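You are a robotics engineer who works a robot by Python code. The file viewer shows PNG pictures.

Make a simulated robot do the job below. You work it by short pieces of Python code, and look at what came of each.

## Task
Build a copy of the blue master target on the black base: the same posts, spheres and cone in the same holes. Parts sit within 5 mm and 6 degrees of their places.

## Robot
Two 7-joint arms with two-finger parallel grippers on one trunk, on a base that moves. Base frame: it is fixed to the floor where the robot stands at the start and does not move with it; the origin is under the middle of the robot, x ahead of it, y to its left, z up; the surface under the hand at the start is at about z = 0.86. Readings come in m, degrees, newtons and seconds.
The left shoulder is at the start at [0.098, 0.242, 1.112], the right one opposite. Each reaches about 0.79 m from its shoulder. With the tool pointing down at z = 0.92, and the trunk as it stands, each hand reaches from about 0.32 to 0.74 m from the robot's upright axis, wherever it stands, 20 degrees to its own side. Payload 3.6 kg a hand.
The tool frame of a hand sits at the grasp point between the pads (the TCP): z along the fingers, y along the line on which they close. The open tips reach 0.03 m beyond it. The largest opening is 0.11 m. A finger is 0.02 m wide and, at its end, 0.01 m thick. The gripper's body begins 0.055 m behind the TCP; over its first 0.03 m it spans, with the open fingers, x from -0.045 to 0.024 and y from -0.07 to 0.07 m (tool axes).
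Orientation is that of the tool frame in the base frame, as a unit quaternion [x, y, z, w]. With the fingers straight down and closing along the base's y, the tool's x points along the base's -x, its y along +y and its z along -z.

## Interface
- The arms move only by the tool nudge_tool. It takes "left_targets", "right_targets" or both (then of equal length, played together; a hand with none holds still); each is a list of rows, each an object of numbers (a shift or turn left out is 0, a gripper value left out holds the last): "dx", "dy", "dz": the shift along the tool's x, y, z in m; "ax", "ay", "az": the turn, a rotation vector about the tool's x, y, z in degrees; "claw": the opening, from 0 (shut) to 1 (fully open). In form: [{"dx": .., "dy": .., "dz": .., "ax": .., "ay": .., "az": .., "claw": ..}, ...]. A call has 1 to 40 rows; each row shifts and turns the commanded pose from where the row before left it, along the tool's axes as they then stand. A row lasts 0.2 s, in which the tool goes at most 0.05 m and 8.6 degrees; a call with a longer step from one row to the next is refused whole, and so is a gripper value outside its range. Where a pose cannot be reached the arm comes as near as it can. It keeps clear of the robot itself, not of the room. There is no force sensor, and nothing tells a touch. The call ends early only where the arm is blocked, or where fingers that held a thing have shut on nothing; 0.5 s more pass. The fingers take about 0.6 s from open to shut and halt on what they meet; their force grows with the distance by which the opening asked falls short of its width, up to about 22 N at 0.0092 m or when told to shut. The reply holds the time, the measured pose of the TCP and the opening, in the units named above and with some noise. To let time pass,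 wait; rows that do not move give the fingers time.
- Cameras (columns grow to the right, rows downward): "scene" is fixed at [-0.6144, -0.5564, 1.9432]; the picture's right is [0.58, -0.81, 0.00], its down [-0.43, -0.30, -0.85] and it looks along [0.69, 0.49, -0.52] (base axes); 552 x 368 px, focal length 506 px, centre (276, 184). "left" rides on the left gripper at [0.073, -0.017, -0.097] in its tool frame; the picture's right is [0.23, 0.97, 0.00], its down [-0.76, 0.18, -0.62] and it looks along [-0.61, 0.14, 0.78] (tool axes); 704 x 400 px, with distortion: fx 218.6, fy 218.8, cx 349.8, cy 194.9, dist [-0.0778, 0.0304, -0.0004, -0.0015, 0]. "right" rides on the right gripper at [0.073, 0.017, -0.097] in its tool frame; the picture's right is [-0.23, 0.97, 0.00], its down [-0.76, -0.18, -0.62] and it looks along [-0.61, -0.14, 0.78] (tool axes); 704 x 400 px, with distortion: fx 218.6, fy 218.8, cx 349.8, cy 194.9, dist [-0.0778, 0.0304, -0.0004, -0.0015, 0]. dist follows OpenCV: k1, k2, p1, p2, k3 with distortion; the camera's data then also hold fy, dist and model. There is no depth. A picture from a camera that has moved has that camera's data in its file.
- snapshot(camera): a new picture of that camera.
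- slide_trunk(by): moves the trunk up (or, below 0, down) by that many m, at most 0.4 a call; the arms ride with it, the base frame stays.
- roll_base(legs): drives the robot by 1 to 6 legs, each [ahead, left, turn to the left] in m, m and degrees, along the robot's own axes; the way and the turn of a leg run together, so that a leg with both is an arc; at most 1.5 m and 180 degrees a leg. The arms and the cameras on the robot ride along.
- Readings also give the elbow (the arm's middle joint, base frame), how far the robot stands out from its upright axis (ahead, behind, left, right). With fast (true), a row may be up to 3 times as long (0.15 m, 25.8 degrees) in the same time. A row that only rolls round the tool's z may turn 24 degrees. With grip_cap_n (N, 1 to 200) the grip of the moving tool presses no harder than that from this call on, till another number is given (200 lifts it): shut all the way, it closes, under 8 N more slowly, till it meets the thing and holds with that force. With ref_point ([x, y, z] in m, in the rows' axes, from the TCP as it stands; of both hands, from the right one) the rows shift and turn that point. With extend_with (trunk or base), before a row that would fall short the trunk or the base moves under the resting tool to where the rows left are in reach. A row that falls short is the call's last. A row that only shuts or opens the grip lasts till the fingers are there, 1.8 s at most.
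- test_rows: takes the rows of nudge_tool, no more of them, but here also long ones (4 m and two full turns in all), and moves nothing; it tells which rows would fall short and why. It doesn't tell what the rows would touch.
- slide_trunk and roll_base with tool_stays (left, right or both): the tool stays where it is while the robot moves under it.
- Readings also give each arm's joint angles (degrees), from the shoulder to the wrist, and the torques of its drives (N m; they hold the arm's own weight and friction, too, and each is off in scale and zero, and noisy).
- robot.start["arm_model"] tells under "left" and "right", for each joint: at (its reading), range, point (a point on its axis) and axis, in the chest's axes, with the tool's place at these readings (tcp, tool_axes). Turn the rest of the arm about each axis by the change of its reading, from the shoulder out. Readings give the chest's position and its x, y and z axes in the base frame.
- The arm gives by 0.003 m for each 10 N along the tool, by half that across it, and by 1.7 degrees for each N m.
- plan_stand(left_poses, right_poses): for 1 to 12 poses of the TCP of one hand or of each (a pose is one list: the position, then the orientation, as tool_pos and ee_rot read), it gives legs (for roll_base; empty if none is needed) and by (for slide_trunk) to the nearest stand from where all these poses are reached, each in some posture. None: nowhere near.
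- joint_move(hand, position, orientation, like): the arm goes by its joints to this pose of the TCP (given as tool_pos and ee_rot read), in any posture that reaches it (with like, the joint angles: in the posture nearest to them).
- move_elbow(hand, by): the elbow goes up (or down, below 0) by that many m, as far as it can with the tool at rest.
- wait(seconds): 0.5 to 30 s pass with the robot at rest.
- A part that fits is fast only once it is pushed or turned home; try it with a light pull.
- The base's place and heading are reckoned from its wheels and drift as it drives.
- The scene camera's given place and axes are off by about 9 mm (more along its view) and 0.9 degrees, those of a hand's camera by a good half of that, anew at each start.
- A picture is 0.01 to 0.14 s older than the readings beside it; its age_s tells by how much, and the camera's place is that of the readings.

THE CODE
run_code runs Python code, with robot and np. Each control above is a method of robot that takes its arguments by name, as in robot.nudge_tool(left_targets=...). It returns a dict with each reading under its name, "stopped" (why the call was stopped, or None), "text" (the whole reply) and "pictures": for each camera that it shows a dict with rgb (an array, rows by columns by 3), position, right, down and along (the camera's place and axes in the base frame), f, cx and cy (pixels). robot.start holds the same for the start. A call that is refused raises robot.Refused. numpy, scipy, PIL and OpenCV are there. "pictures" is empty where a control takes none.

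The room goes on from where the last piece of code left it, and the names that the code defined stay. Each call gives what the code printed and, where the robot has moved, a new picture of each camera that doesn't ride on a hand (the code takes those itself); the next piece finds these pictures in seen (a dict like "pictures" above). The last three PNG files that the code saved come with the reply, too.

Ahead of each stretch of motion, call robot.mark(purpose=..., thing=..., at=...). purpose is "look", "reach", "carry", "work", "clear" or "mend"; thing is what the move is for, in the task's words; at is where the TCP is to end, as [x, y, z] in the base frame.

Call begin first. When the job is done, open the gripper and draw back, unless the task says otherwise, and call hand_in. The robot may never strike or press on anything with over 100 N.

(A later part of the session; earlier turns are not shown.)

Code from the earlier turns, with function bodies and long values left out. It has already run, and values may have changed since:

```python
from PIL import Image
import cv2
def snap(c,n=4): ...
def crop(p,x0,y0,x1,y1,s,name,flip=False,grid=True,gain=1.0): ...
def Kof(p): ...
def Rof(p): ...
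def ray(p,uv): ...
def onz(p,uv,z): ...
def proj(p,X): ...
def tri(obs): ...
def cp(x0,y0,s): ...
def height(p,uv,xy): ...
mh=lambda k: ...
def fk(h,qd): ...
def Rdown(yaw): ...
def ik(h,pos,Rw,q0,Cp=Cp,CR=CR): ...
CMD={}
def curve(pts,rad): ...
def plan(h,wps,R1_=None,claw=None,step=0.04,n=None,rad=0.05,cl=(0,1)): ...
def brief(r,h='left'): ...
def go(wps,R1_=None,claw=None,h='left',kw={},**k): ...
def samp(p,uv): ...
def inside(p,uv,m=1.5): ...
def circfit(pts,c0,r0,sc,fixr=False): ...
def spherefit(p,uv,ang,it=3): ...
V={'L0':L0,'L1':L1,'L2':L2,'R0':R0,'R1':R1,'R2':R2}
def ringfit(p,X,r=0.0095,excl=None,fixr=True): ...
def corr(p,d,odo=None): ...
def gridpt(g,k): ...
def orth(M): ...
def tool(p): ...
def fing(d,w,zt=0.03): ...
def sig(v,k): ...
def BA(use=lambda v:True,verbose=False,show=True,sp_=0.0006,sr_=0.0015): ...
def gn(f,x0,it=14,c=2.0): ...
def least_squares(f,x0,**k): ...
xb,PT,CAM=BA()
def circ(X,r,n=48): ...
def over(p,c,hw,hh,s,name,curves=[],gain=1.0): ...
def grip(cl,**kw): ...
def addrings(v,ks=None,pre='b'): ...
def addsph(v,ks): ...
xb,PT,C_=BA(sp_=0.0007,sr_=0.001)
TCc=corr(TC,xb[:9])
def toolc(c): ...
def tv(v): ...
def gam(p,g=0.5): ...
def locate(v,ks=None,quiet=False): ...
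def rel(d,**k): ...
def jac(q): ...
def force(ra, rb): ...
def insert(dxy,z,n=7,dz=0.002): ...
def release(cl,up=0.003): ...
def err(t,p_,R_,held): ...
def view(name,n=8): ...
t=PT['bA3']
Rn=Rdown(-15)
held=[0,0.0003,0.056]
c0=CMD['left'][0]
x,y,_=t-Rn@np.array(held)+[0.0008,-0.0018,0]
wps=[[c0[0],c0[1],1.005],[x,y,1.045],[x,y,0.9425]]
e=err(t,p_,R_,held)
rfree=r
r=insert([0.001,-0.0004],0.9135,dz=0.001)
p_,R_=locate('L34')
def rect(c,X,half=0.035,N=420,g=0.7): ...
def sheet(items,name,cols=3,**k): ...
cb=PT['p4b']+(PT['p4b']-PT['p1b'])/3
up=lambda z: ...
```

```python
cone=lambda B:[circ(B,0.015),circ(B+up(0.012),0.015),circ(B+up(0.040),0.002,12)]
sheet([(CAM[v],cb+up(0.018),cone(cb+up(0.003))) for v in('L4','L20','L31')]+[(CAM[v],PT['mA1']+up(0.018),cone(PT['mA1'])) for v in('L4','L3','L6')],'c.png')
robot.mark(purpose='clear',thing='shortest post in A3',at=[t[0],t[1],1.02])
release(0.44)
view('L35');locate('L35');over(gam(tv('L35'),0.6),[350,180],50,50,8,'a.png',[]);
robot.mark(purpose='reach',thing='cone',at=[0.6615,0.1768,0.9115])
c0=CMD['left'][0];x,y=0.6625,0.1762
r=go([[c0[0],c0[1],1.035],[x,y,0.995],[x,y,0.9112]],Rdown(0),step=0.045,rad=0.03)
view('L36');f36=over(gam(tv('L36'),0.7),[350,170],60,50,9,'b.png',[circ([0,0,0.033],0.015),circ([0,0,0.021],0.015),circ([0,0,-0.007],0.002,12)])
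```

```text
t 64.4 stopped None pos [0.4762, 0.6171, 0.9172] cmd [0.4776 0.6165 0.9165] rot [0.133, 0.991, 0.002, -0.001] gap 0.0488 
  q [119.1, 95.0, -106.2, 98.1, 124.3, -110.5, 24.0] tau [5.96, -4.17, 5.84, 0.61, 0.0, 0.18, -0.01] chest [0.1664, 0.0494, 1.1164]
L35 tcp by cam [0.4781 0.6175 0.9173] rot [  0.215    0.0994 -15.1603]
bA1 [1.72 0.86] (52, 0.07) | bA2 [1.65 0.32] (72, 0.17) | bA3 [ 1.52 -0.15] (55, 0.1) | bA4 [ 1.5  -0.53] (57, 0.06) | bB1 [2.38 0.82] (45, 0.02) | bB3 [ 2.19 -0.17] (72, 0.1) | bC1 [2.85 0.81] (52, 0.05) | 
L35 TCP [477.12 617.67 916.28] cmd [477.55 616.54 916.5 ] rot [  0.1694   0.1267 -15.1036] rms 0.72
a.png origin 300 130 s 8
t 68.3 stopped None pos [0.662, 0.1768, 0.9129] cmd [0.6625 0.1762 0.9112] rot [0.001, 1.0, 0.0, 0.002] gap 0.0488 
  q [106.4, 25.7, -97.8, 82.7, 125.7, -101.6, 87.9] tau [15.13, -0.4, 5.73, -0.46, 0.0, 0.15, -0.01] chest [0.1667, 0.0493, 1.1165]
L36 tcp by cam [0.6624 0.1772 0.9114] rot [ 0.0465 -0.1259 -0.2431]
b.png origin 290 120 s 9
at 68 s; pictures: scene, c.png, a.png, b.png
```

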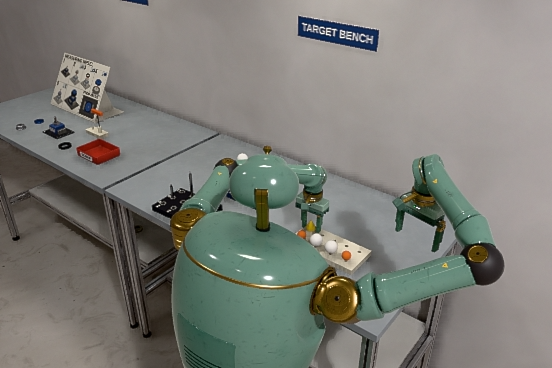

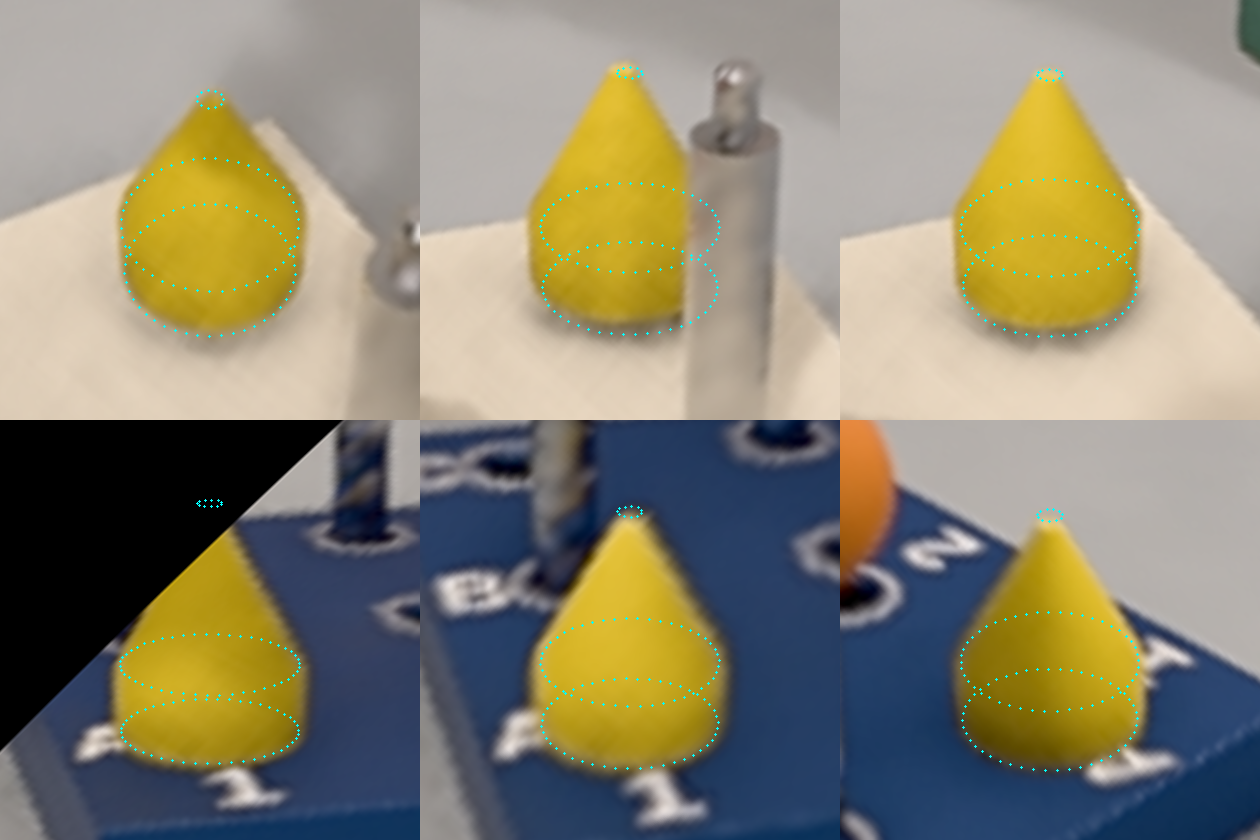

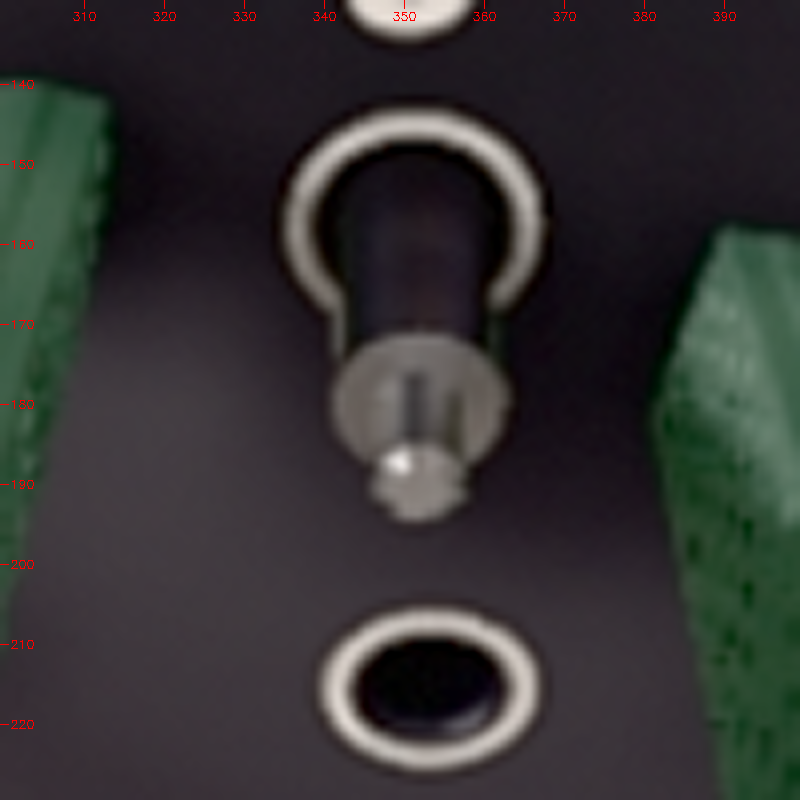

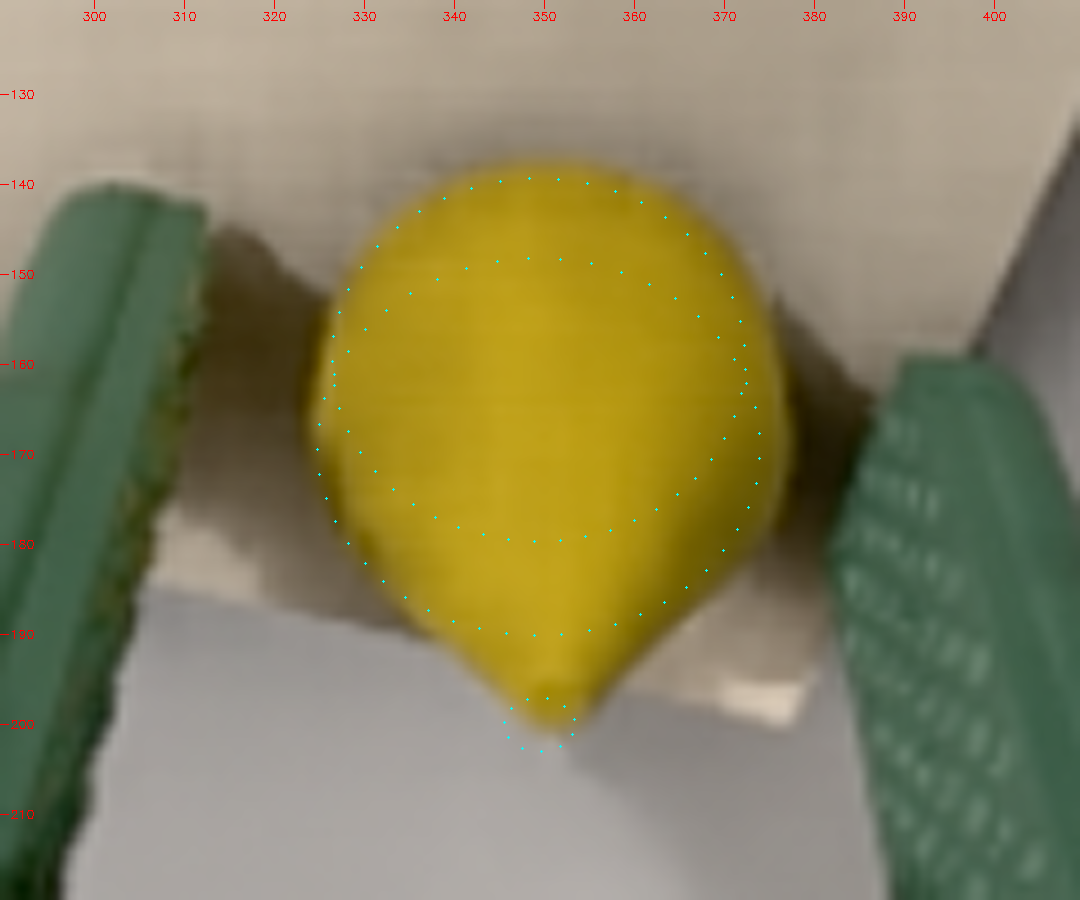

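```python
conet=lambda x,y,z=0.032:[circ([x,y,z],0.016),circ([x,y,z-0.012],0.016),circ([x,y,z-0.0395],0.0015,12)]
over(gam(tv('L36'),0.7),[350,168],40,40,12,'c.png',conet(0.0012,0.0005))
r=grip(0.0)
view('L37');f37=over(gam(tv('L37'),0.7),[350,168],40,40,12,'b.png',conet(0.0012,0.0005))
t=PT['bA1'];print(t);Rn=Rdown(0);held=[0.0012,0.0004,0.052]
robot.mark(purpose='carry',thing='cone to hole A1',at=[t[0],t[1],0.9143])
c0=CMD['left'][0];x,y,_=t-Rn@np.array(held)+[0.0012,-0.002,0]
wps=[[c0[0],c0[1],1.0],[0.53,0.56,1.05],[x,y,1.045],[x,y,0.9395]]
tr=robot.test_rows(left_targets=plan('left',wps,Rn,step=0.045,rad=0.04)[0])['text'];print(tr)
if r['left_finger_gap']>0.027 and 'every row' in tr:
    r=go(wps,Rn,step=0.045,rad=0.04)
    view('L38');p_,R_=locate('L38');e=err(t,p_,R_,held);print(e);rfree=r
    over(gam(tv('L38'),0.7),[350,165],40,42,12,'a.png',conet(0.0012,0.0005));
```

```text
c.png origin 310 128 s 12
t 68.8 stopped None pos [0.662, 0.1769, 0.9126] cmd [0.6625 0.1762 0.9112] rot [0.001, 1.0, 0.0, 0.001] gap 0.0308 
  q [106.4, 25.7, -97.8, 82.7, 125.7, -101.6, 87.8] tau [15.93, -0.38, 5.92, -1.07, 0.15, 0.01, -0.03] chest [0.1667, 0.0492, 1.1165]
L37 tcp by cam [0.6624 0.1774 0.9111] rot [ 0.0507 -0.0509 -0.2555]
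b.png origin 310 128 s 12
[0.4761 0.7315 0.8823]
every row is in reach
t 73.3 stopped None pos [0.4765, 0.7287, 0.9388] cmd [0.4785 0.7291 0.9395] rot [0.001, 1.0, 0.0, 0.002] gap 0.0308 
  q [112.0, 89.7, -96.0, 69.6, 126.5, -114.0, 17.2] tau [6.7, -3.06, 5.63, 0.33, 0.2, -0.08, 0.0] chest [0.1665, 0.0495, 1.1165]
L38 tcp by cam [0.4761 0.7302 0.9386] rot [-0.0343 -0.1106 -0.2796]
bA2 [-0.28  0.43] (72, 0.04) | bA3 [-0.42  0.79] (56, 0.04) | bA4 [-0.55  1.08] (72, 0.04) | bB2 [-0.46  0.31] (72, 0.05) | bB3 [-0.54  0.64] (72, 0.04) | bB4 [-0.7   1.01] (56, 0.03) | bC1 [-0.78  0.  ] (35, 0.04) | bC3 [-0.94  0.51] (72, 0.09) | bC4 [-1.11  0.94] (72, 0.09) | 
L38 TCP [475.99 730.   939.27] cmd [478.54 729.06 939.5 ] rot [-0.0682 -0.1139 -0.2051] rms 0.67
[ 0.0012  0.0011 -0.0049]
a.png origin 310 123 s 12
at 73 s; pictures: scene, c.png, b.png, a.png
```

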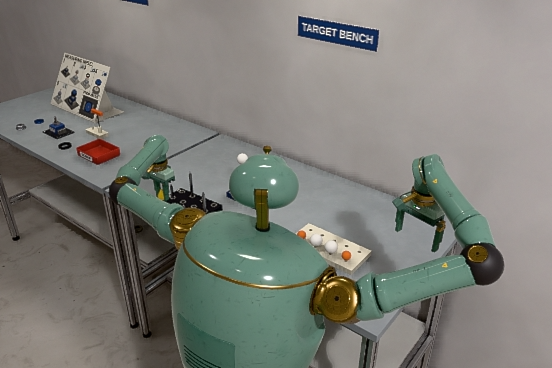

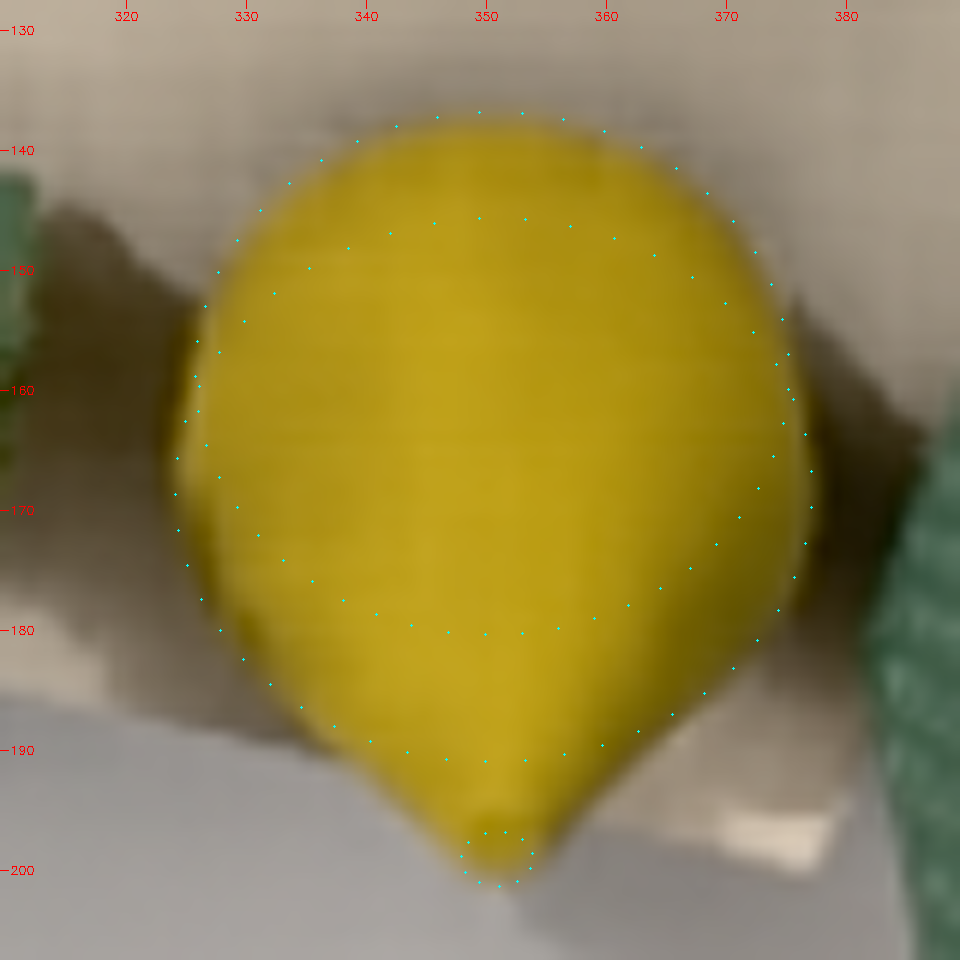

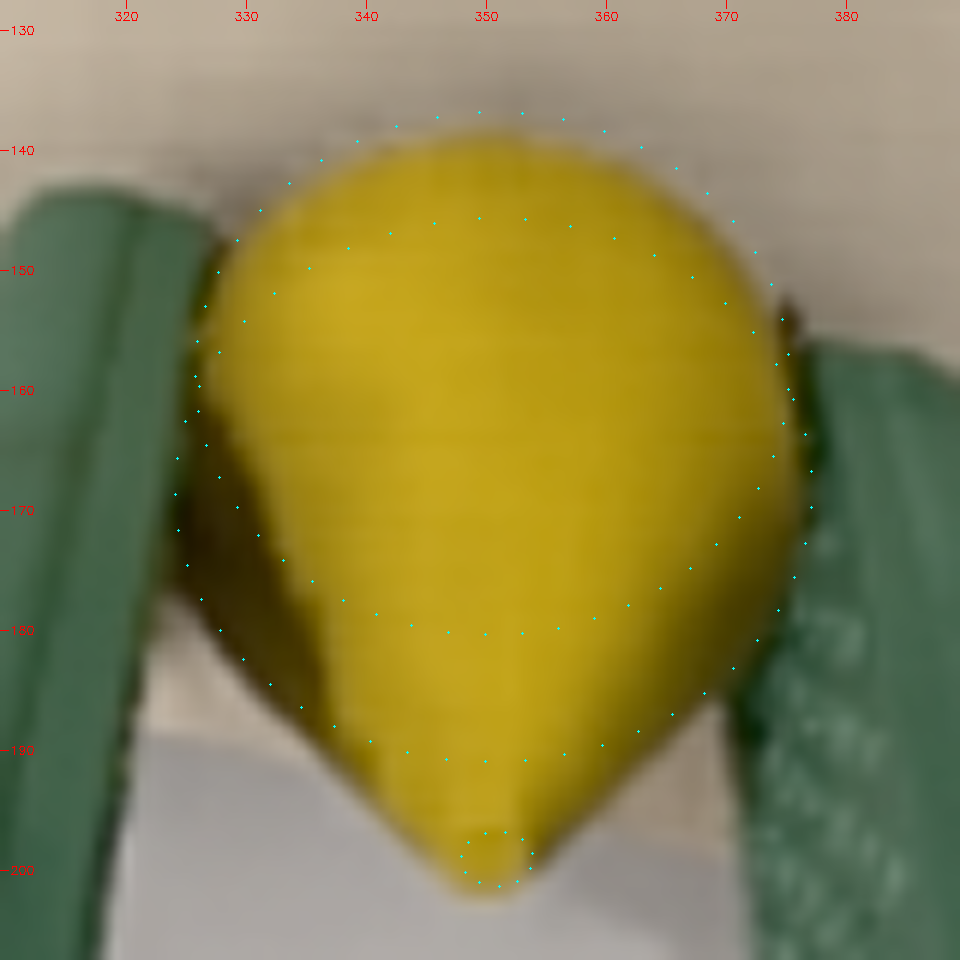

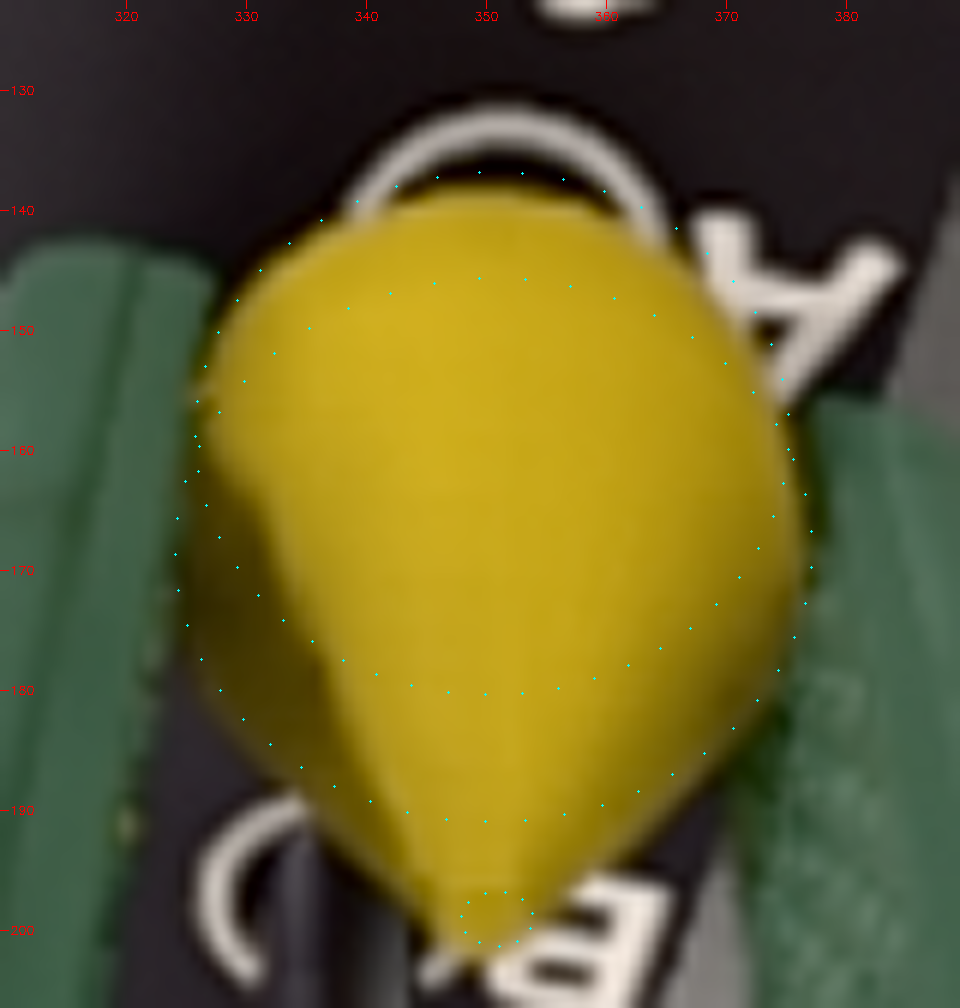

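```python
held=[0.0004,0.0004,0.052];e=err(t,p_,R_,held);print(e)
robot.mark(purpose='work',thing='press cone home in A1',at=[t[0],t[1],0.9143])
r=insert(e[:2],0.911,dz=0.001)
view('L39');p_,R_=locate('L39');print('hole in tool',R_.T@(t-p_),force(rfree,r))
over(gam(tv('L39'),0.7),[350,165],40,42,12,'a.png',conet(0.0004,0.0004));
sheet([(CAM[v],PT[k],[]) for v,k in(('L0','o1'),('L0','w1'),('L1','w2'),('L20','o2'),('L36','o1'),('L36','w1'))],'b.png',half=0.04)
crop(V['L36'],0,0,704,400,2,'c.png',grid=False);
```

```text
[ 0.0004  0.0011 -0.005 ]
t 74.9 stopped None pos [0.4779, 0.7318, 0.9158] cmd [0.479  0.7302 0.911 ] rot [0.001, 1.0, 0.0, 0.001] gap 0.0308 
  q [108.7, 89.3, -97.7, 68.6, 125.0, -107.5, 13.4] tau [4.28, -3.13, 3.88, 0.84, 0.6, 0.5, 0.06] chest [0.1663, 0.0489, 1.1165]
L39 tcp by cam [0.4781 0.7313 0.9158] rot [ 0.0566 -0.0658 -0.18  ]
bA2 [ 1.51 -0.2 ] (72, 0.05) | bA3 [ 1.42 -0.18] (55, 0.06) | bA4 [ 1.34 -0.21] (72, 0.06) | bB1 [ 1.81 -0.14] (38, 0.03) | bB2 [ 1.69 -0.24] (72, 0.01) | bB3 [ 1.59 -0.23] (72, 0.02) | bB4 [ 1.47 -0.16] (57, 0.02) | bC4 [ 1.43 -0.21] (72, 0.05) | 
L39 TCP [476.68 731.42 915.54] cmd [478.98 730.19 911.  ] rot [-0.0031 -0.0742 -0.1542] rms 0.75
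hole in tool [0.0006 0.     0.0332] [ 0.7063 -1.2447 -7.7647]
a.png origin 310 123 s 12
at 75 s; pictures: scene, a.png, b.png, c.png
```

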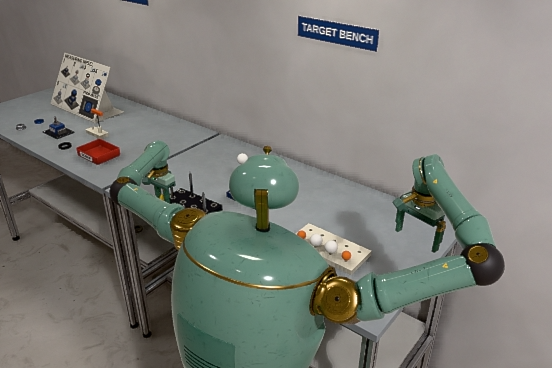

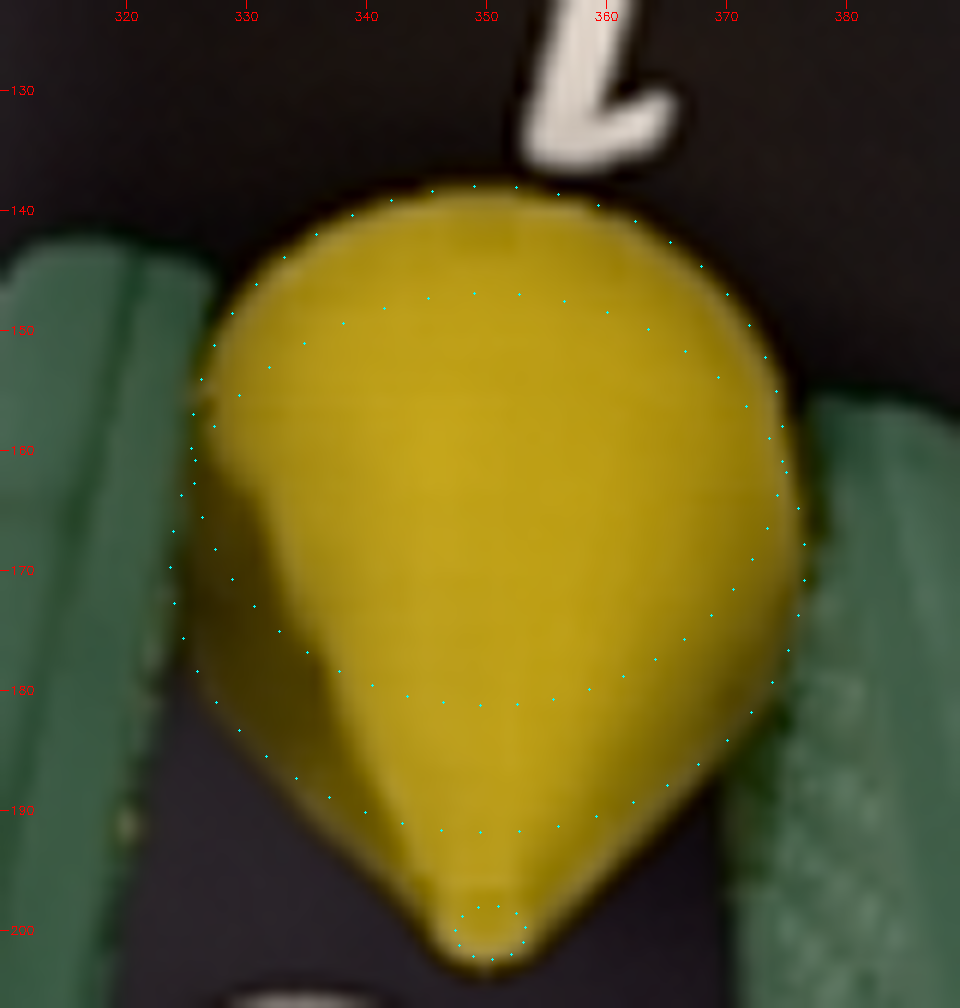

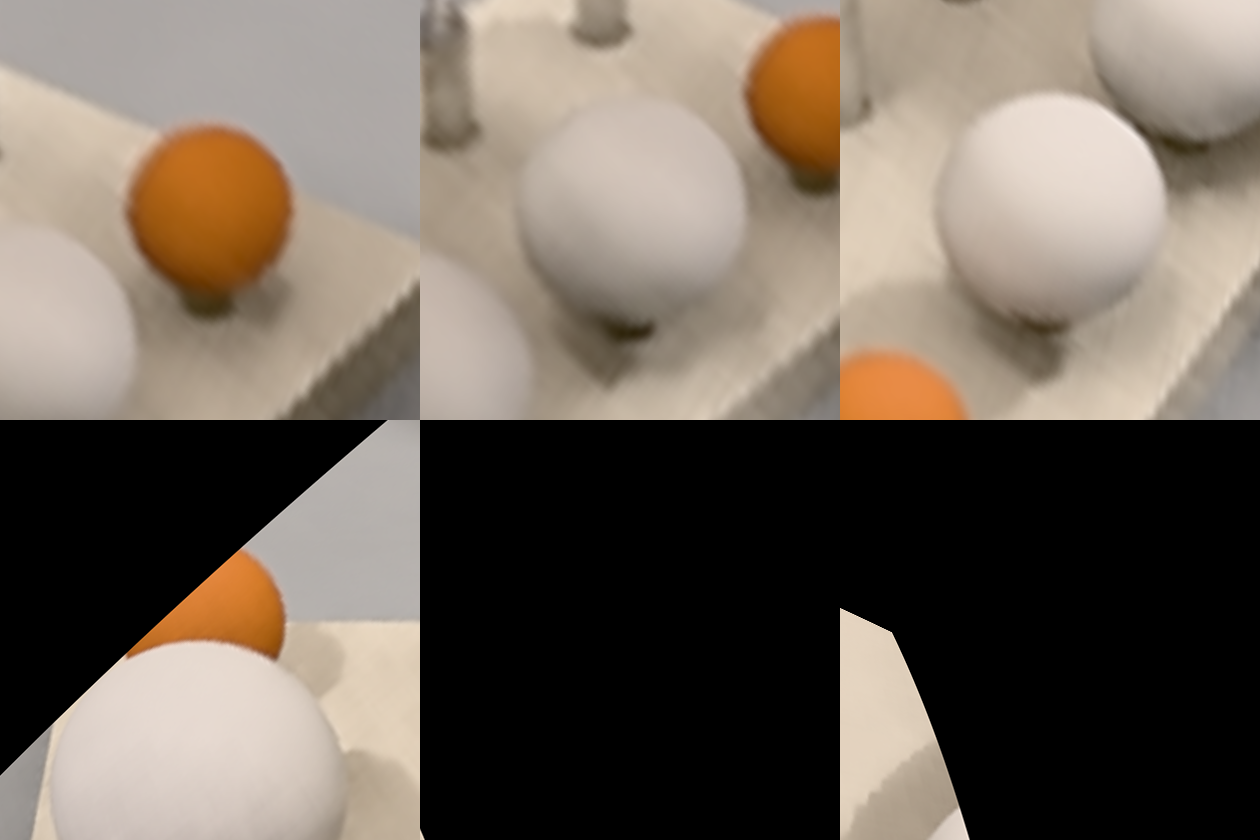

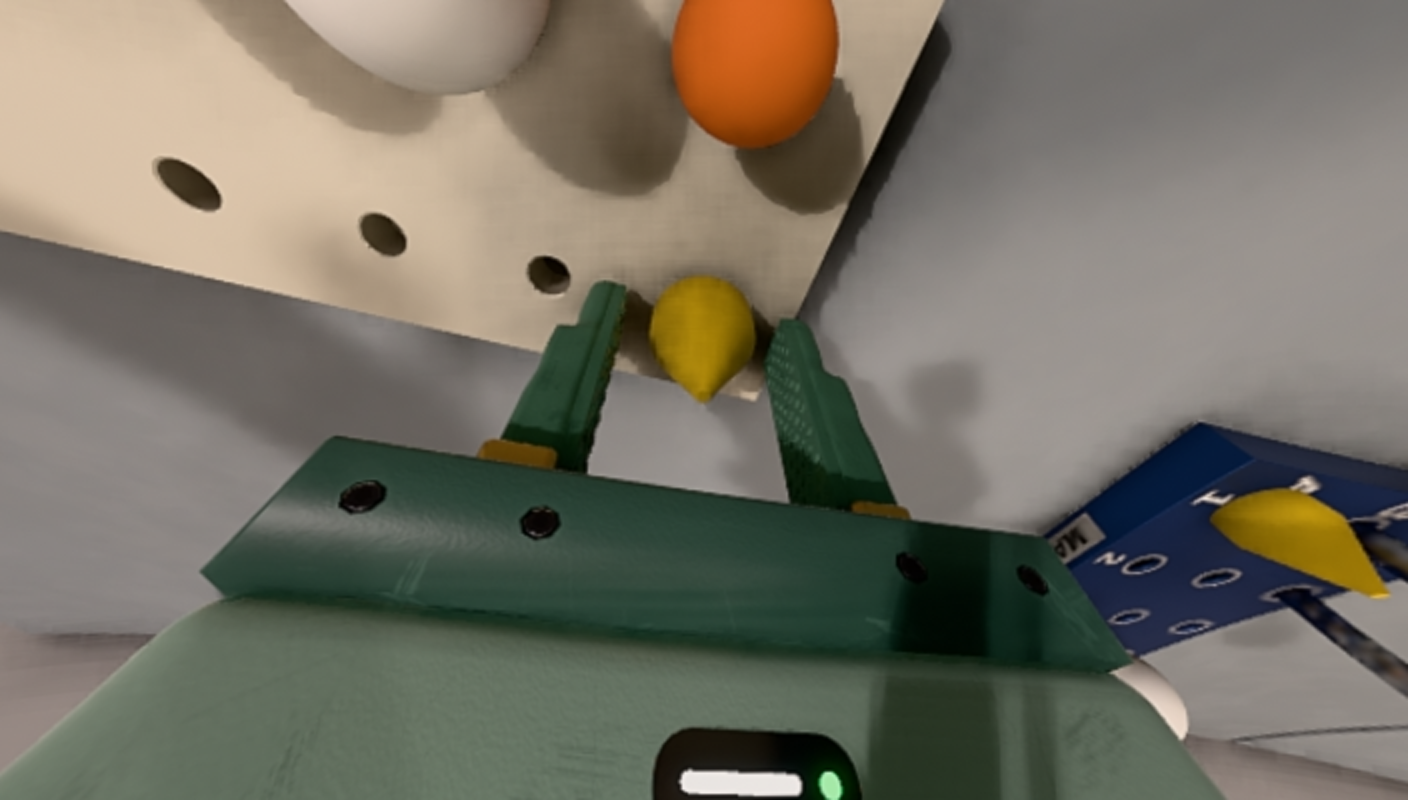

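```python
robot.mark(purpose='clear',thing='cone in A1',at=[t[0],t[1],1.03])
release(0.44)
view('L40');locate('L40');over(gam(CAM['L40'],0.7),t+up(0.02),45,45,10,'a.png',[circ(t,0.016),circ(t+up(0.012),0.016),circ(t+up(0.0395),0.0015,12)]);
s0=PT['o2'];RS=Rdown(-48)
robot.mark(purpose='reach',thing='orange sphere',at=[s0[0],s0[1],0.9135])
c0=CMD['left'][0];x,y=s0[0]+0.0005,s0[1]-0.0005
wps=[[c0[0],c0[1],1.045],[x,y,0.995],[x,y,0.9135]]
tr=robot.test_rows(left_targets=plan('left',wps,RS,step=0.045,rad=0.03)[0])['text'];print(tr)
def sph_tool(v,rad,guess=[0,0,0.015]):
    c=tv(v);D=np.linalg.norm(np.array(guess)-c['position']);f=spherefit(c,proj(c,guess)[0],np.arcsin(rad/D),it=4)
    X=c['position']+ray(c,f[0])[0]*rad/np.sin(f[1]);Y=onz(c,f[0],guess[2])[0];print('sphere px',f,'by size',X,'by height',Y);return X,Y
def outline(c,X,rad,n=60):
    d=np.array(X)-c['position'];D=np.linalg.norm(d);d/=D;a=np.cross(d,[0,1,0.1]);a/=np.linalg.norm(a);b=np.cross(d,a);th=np.linspace(0,2*np.pi,n)
    return c['position']+d+np.tan(np.arcsin(rad/D))*(np.outer(np.cos(th),a)+np.outer(np.sin(th),b))
if 'every row' in tr:
    r=go(wps,RS,step=0.045,rad=0.03)
    view('L41');X,Y=sph_tool('L41',0.016);over(gam(tv('L41'),0.7),[350,170],70,50,9,'b.png',[outline(TCc,X,0.016)])
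```

```text
t 75.6 stopped None pos [0.4783, 0.7313, 0.9169] cmd [0.479  0.7302 0.914 ] rot [0.001, 1.0, 0.0, 0.001] gap 0.0487 
  q [108.7, 89.3, -97.5, 68.8, 125.0, -107.7, 13.7] tau [5.15, -2.85, 4.7, 0.25, 0.23, 0.21, 0.02] chest [0.1668, 0.0494, 1.1162]
L40 tcp by cam [0.4776 0.7321 0.9155] rot [-0.0479 -0.1797 -0.2173]
bA2 [0.21 0.71] (72, 0.05) | bA3 [0.15 0.75] (56, 0.06) | bA4 [0.09 0.63] (72, 0.08) | bB1 [0.46 0.69] (38, 0.03) | bB3 [0.36 0.58] (72, 0.03) | bB4 [0.34 0.52] (57, 0.04) | bC4 [0.48 0.33] (72, 0.08) | 
L40 TCP [477.47 731.28 915.37] cmd [478.98 730.19 914.  ] rot [-0.0559 -0.1283 -0.1838] rms 0.71
a.png origin 305 131 s 10
every row is in reach
t 80.1 stopped None pos [0.5911, 0.1714, 0.9129] cmd [0.5919 0.1707 0.9135] rot [0.405, 0.914, -0.001, 0.001] gap 0.0488 
  q [104.4, 31.9, -93.9, 102.0, 123.8, -104.8, 55.1] tau [13.72, -0.88, 5.93, -0.28, 0.21, -0.02, -0.02] chest [0.167, 0.0501, 1.1162]
L41 tcp by cam [0.5927 0.1694 0.9123] rot [ -0.0769  -0.2789 -47.8641]
sphere px (array([346.3802, 175.7927]), np.float64(0.12591063801337632), np.int64(88)) by size [ 0.0008 -0.002   0.0135] by height [-0.0002 -0.0018  0.015 ]
b.png origin 280 120 s 9
at 80 s; pictures: scene, a.png, b.png
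```

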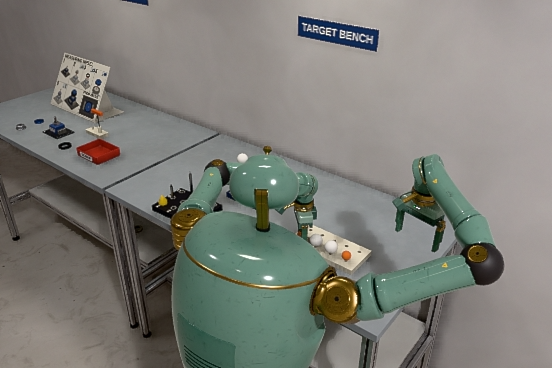

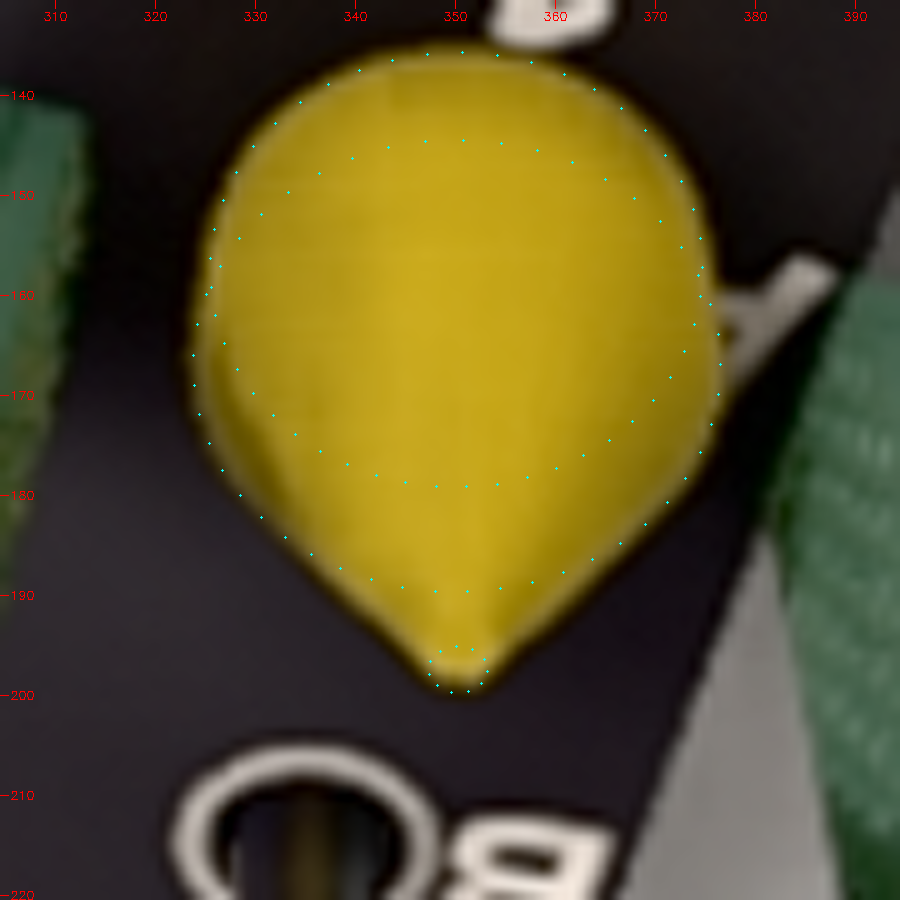

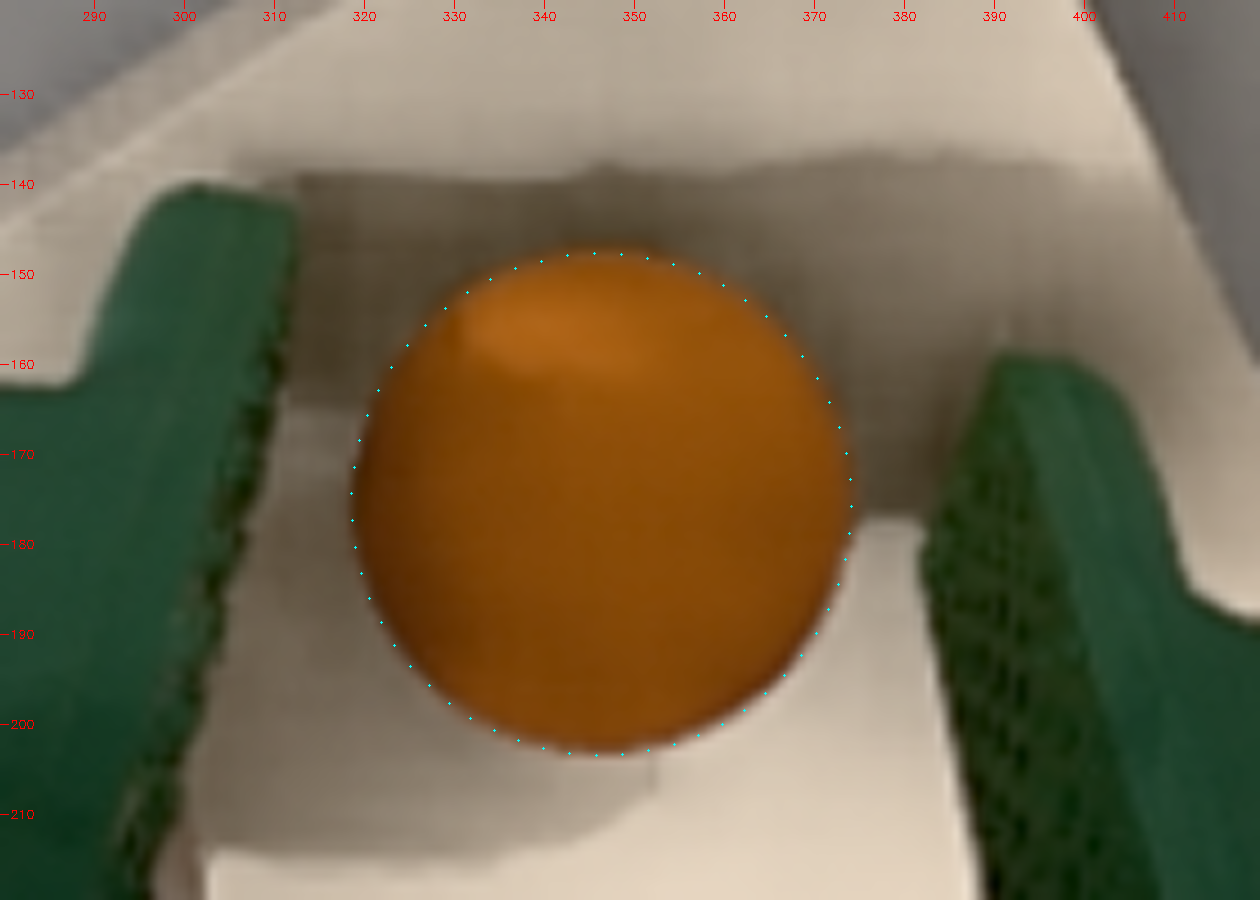

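```python
def center_grip(X,clmid,cap=12):
    dy=float(X[1]-0.0004)
    r=robot.nudge_tool(left_targets=[{'dy':dy,'claw':clmid},{'claw':clmid},{'claw':0.0}] if abs(dy)>0.0005 else [{'claw':0.0}],grip_cap_n=cap)
    if abs(dy)>0.0005: CMD['left'][0]=CMD['left'][0]+CMD['left'][1][:,1]*dy
    CMD['left'][2]=0.0;brief(r);return r
r0=r;r=center_grip(X,0.40);print(force(r0,r))
view('L42');X,Y=sph_tool('L42',0.016,[0,0,0.014]);over(gam(tv('L42'),0.7),[350,170],70,50,9,'b.png',[outline(TCc,X,0.016)])
HT={'bA3':0.025,'bB1':0.05,'bB4':0.075,'bC2':0.1}
post=lambda k,d=np.zeros(3):[circ(PT[k]+up(HT[k])+d,0.006,24),circ(PT[k]+up(HT[k]+0.010)+d*(HT[k]+.02)/(HT[k]+.01),0.003,12)]
sheet([(CAM[v],PT[k]+up(HT[k]),post(k)) for v,k in(('L30','bB1'),('L33','bB1'),('L35','bA3'),('L38','bA3'),('L28','bB4'),('L24','bB4'))],'a.png',half=0.016)
```

```text
t 81.4 stopped None pos [0.5904, 0.1688, 0.9131] cmd [0.5901 0.1691 0.9135] rot [0.407, 0.913, -0.001, 0.001] gap 0.0305 
  q [104.5, 31.8, -94.0, 102.3, 124.0, -104.8, 55.3] tau [13.28, -0.22, 5.85, -0.72, -0.02, 0.01, -0.06] chest [0.1668, 0.05, 1.1162]
[ 1.226   0.7636 -1.1235]
L42 tcp by cam [0.5907 0.1689 0.9135] rot [ -0.1987  -0.178  -48.0003]
sphere px (array([349.7301, 177.5827]), np.float64(0.12529142756069644), np.int64(77)) by size [0.     0.0002 0.0134] by height [-0.0003  0.0003  0.014 ]
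b.png origin 280 120 s 9
at 81 s; pictures: scene, b.png, a.png
```

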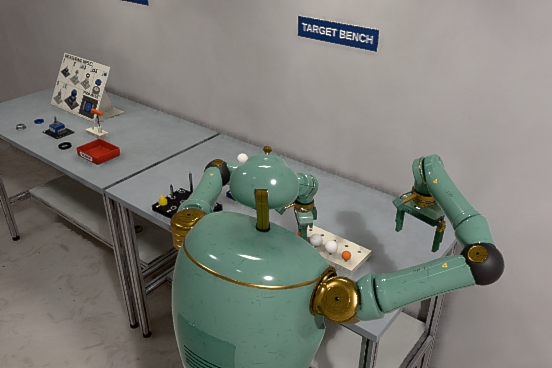

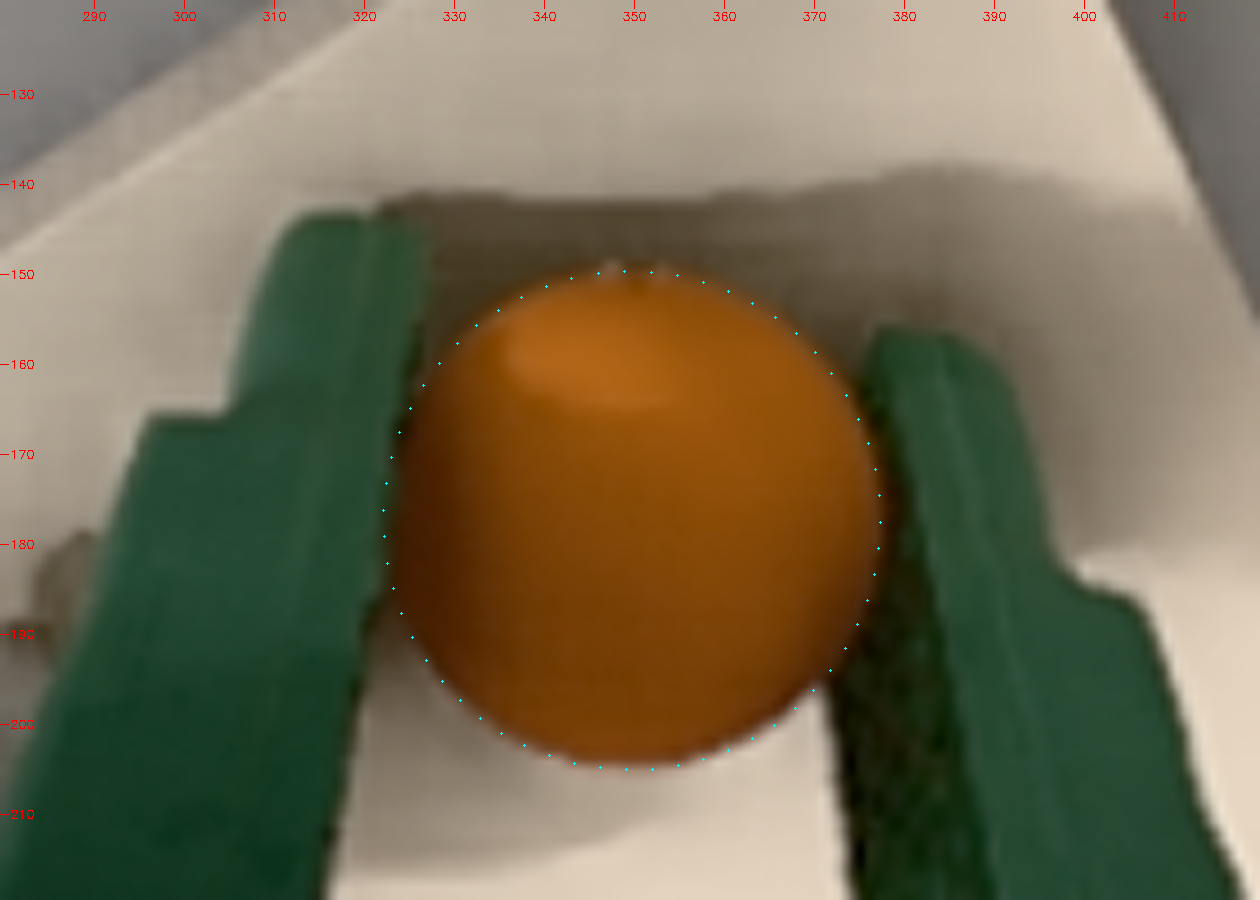

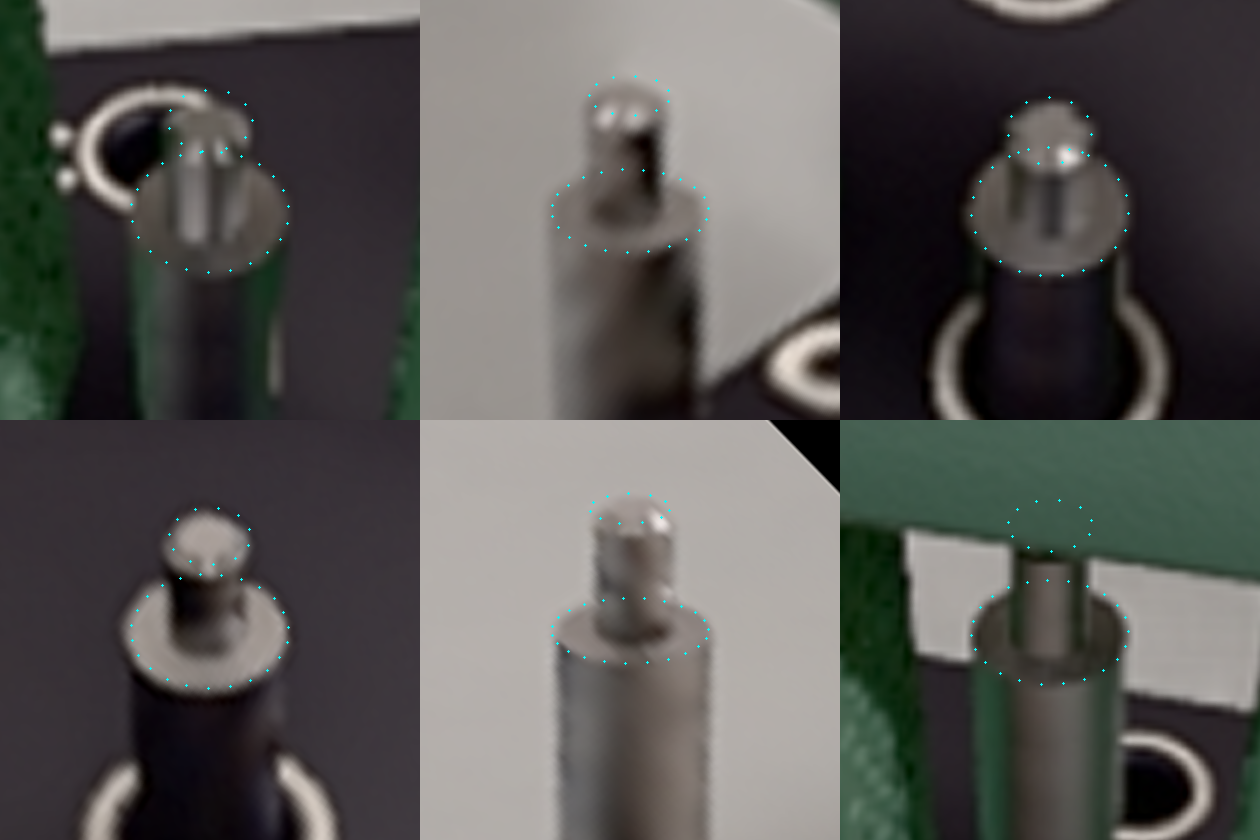

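```python
def carry_sphere(k,X,rad,name,z0,z1,off=[0.0015,-0.002],Rn=None):
    Rn=RS if Rn is None else Rn
    t=PT[k]+up(HT[k]+rad-0.0005)
    tcp=t-Rn@X
    robot.mark(purpose='carry',thing=name,at=[float(a) for a in tcp])
    c0=CMD['left'][0];x,y=tcp[:2]+off
    wps=[[c0[0],c0[1],z0],[x,y,z1],[x,y,tcp[2]+0.0145]]
    rows,_=plan('left',wps,Rn,step=0.045,rad=0.035)
    tr=robot.test_rows(left_targets=rows)['text'];print(tr);assert 'every row' in tr
    # ease the sphere off its pin first, then flow on
    pre=[{'dz':-0.004},{'dz':-0.008}];CMD['left'][0]=c0+up(0.012)
    rows,end=plan('left',wps,Rn,step=0.045,rad=0.035)
    r=robot.nudge_tool(left_targets=pre+rows);CMD['left']=end;brief(r)
    if r['stopped']:print(r['text'])
    return r,t
r,t=carry_sphere('bB1',np.array([0,0.0003,0.0137]),0.016,'orange sphere to the post in B1',0.995,1.055)
view('L43');p_,R_=locate('L43');X,Y=sph_tool('L43',0.016,[0,0,0.0137]);e=err(t,p_,R_,Y);print(e);rfree=r
over(gam(CAM['L43'],0.7),[350,170],70,50,9,'b.png',[outline(CAM['L43'],p_+R_@X,0.016)]+post('bB1'));crop(V['L43'],0,0,704,400,2,'c.png',grid=False);
crop(snap('scene',6),280,200,380,285,8,'a.png');
```

```text
every row is in reach
t 85.9 stopped None pos [0.5281, 0.7313, 0.977] cmd [0.5294 0.7291 0.976 ] rot [0.406, 0.914, -0.002, 0.001] gap 0.0305 
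  q [104.8, 77.7, -80.1, 54.4, 127.0, -124.5, -28.2] tau [8.2, -1.72, 4.66, 0.65, -0.11, 0.15, -0.03] chest [0.1668, 0.0503, 1.1162]
L43 tcp by cam [0.5286 0.7312 0.9766] rot [ -0.0746  -0.1394 -47.8715]
bA2 [ 0.08 -1.56] (72, 0.04) | bA3 [ 0.09 -1.35] (56, 0.02) | bA4 [ 0.04 -1.05] (72, 0.04) | bB1 [ 0.24 -1.68] (36, 0.03) | bB2 [ 0.15 -1.57] (41, 0.03) | bB3 [ 0.09 -1.4 ] (72, 0.03) | bB4 [ 0.09 -1.17] (58, 0.09) | 
L43 TCP [528.36 732.91 976.89] cmd [529.39 729.12 976.02] rot [ -0.1119  -0.1434 -47.8449] rms 0.71
sphere px (array([349.7731, 177.683 ]), np.float64(0.12547152297285158), np.int64(80)) by size [0.0001 0.0002 0.0132] by height [-0.0002  0.0003  0.0137]
[-0.0006 -0.0016 -0.0154]
b.png origin 280 120 s 9
at 86 s; pictures: scene, b.png, c.png, a.png
```

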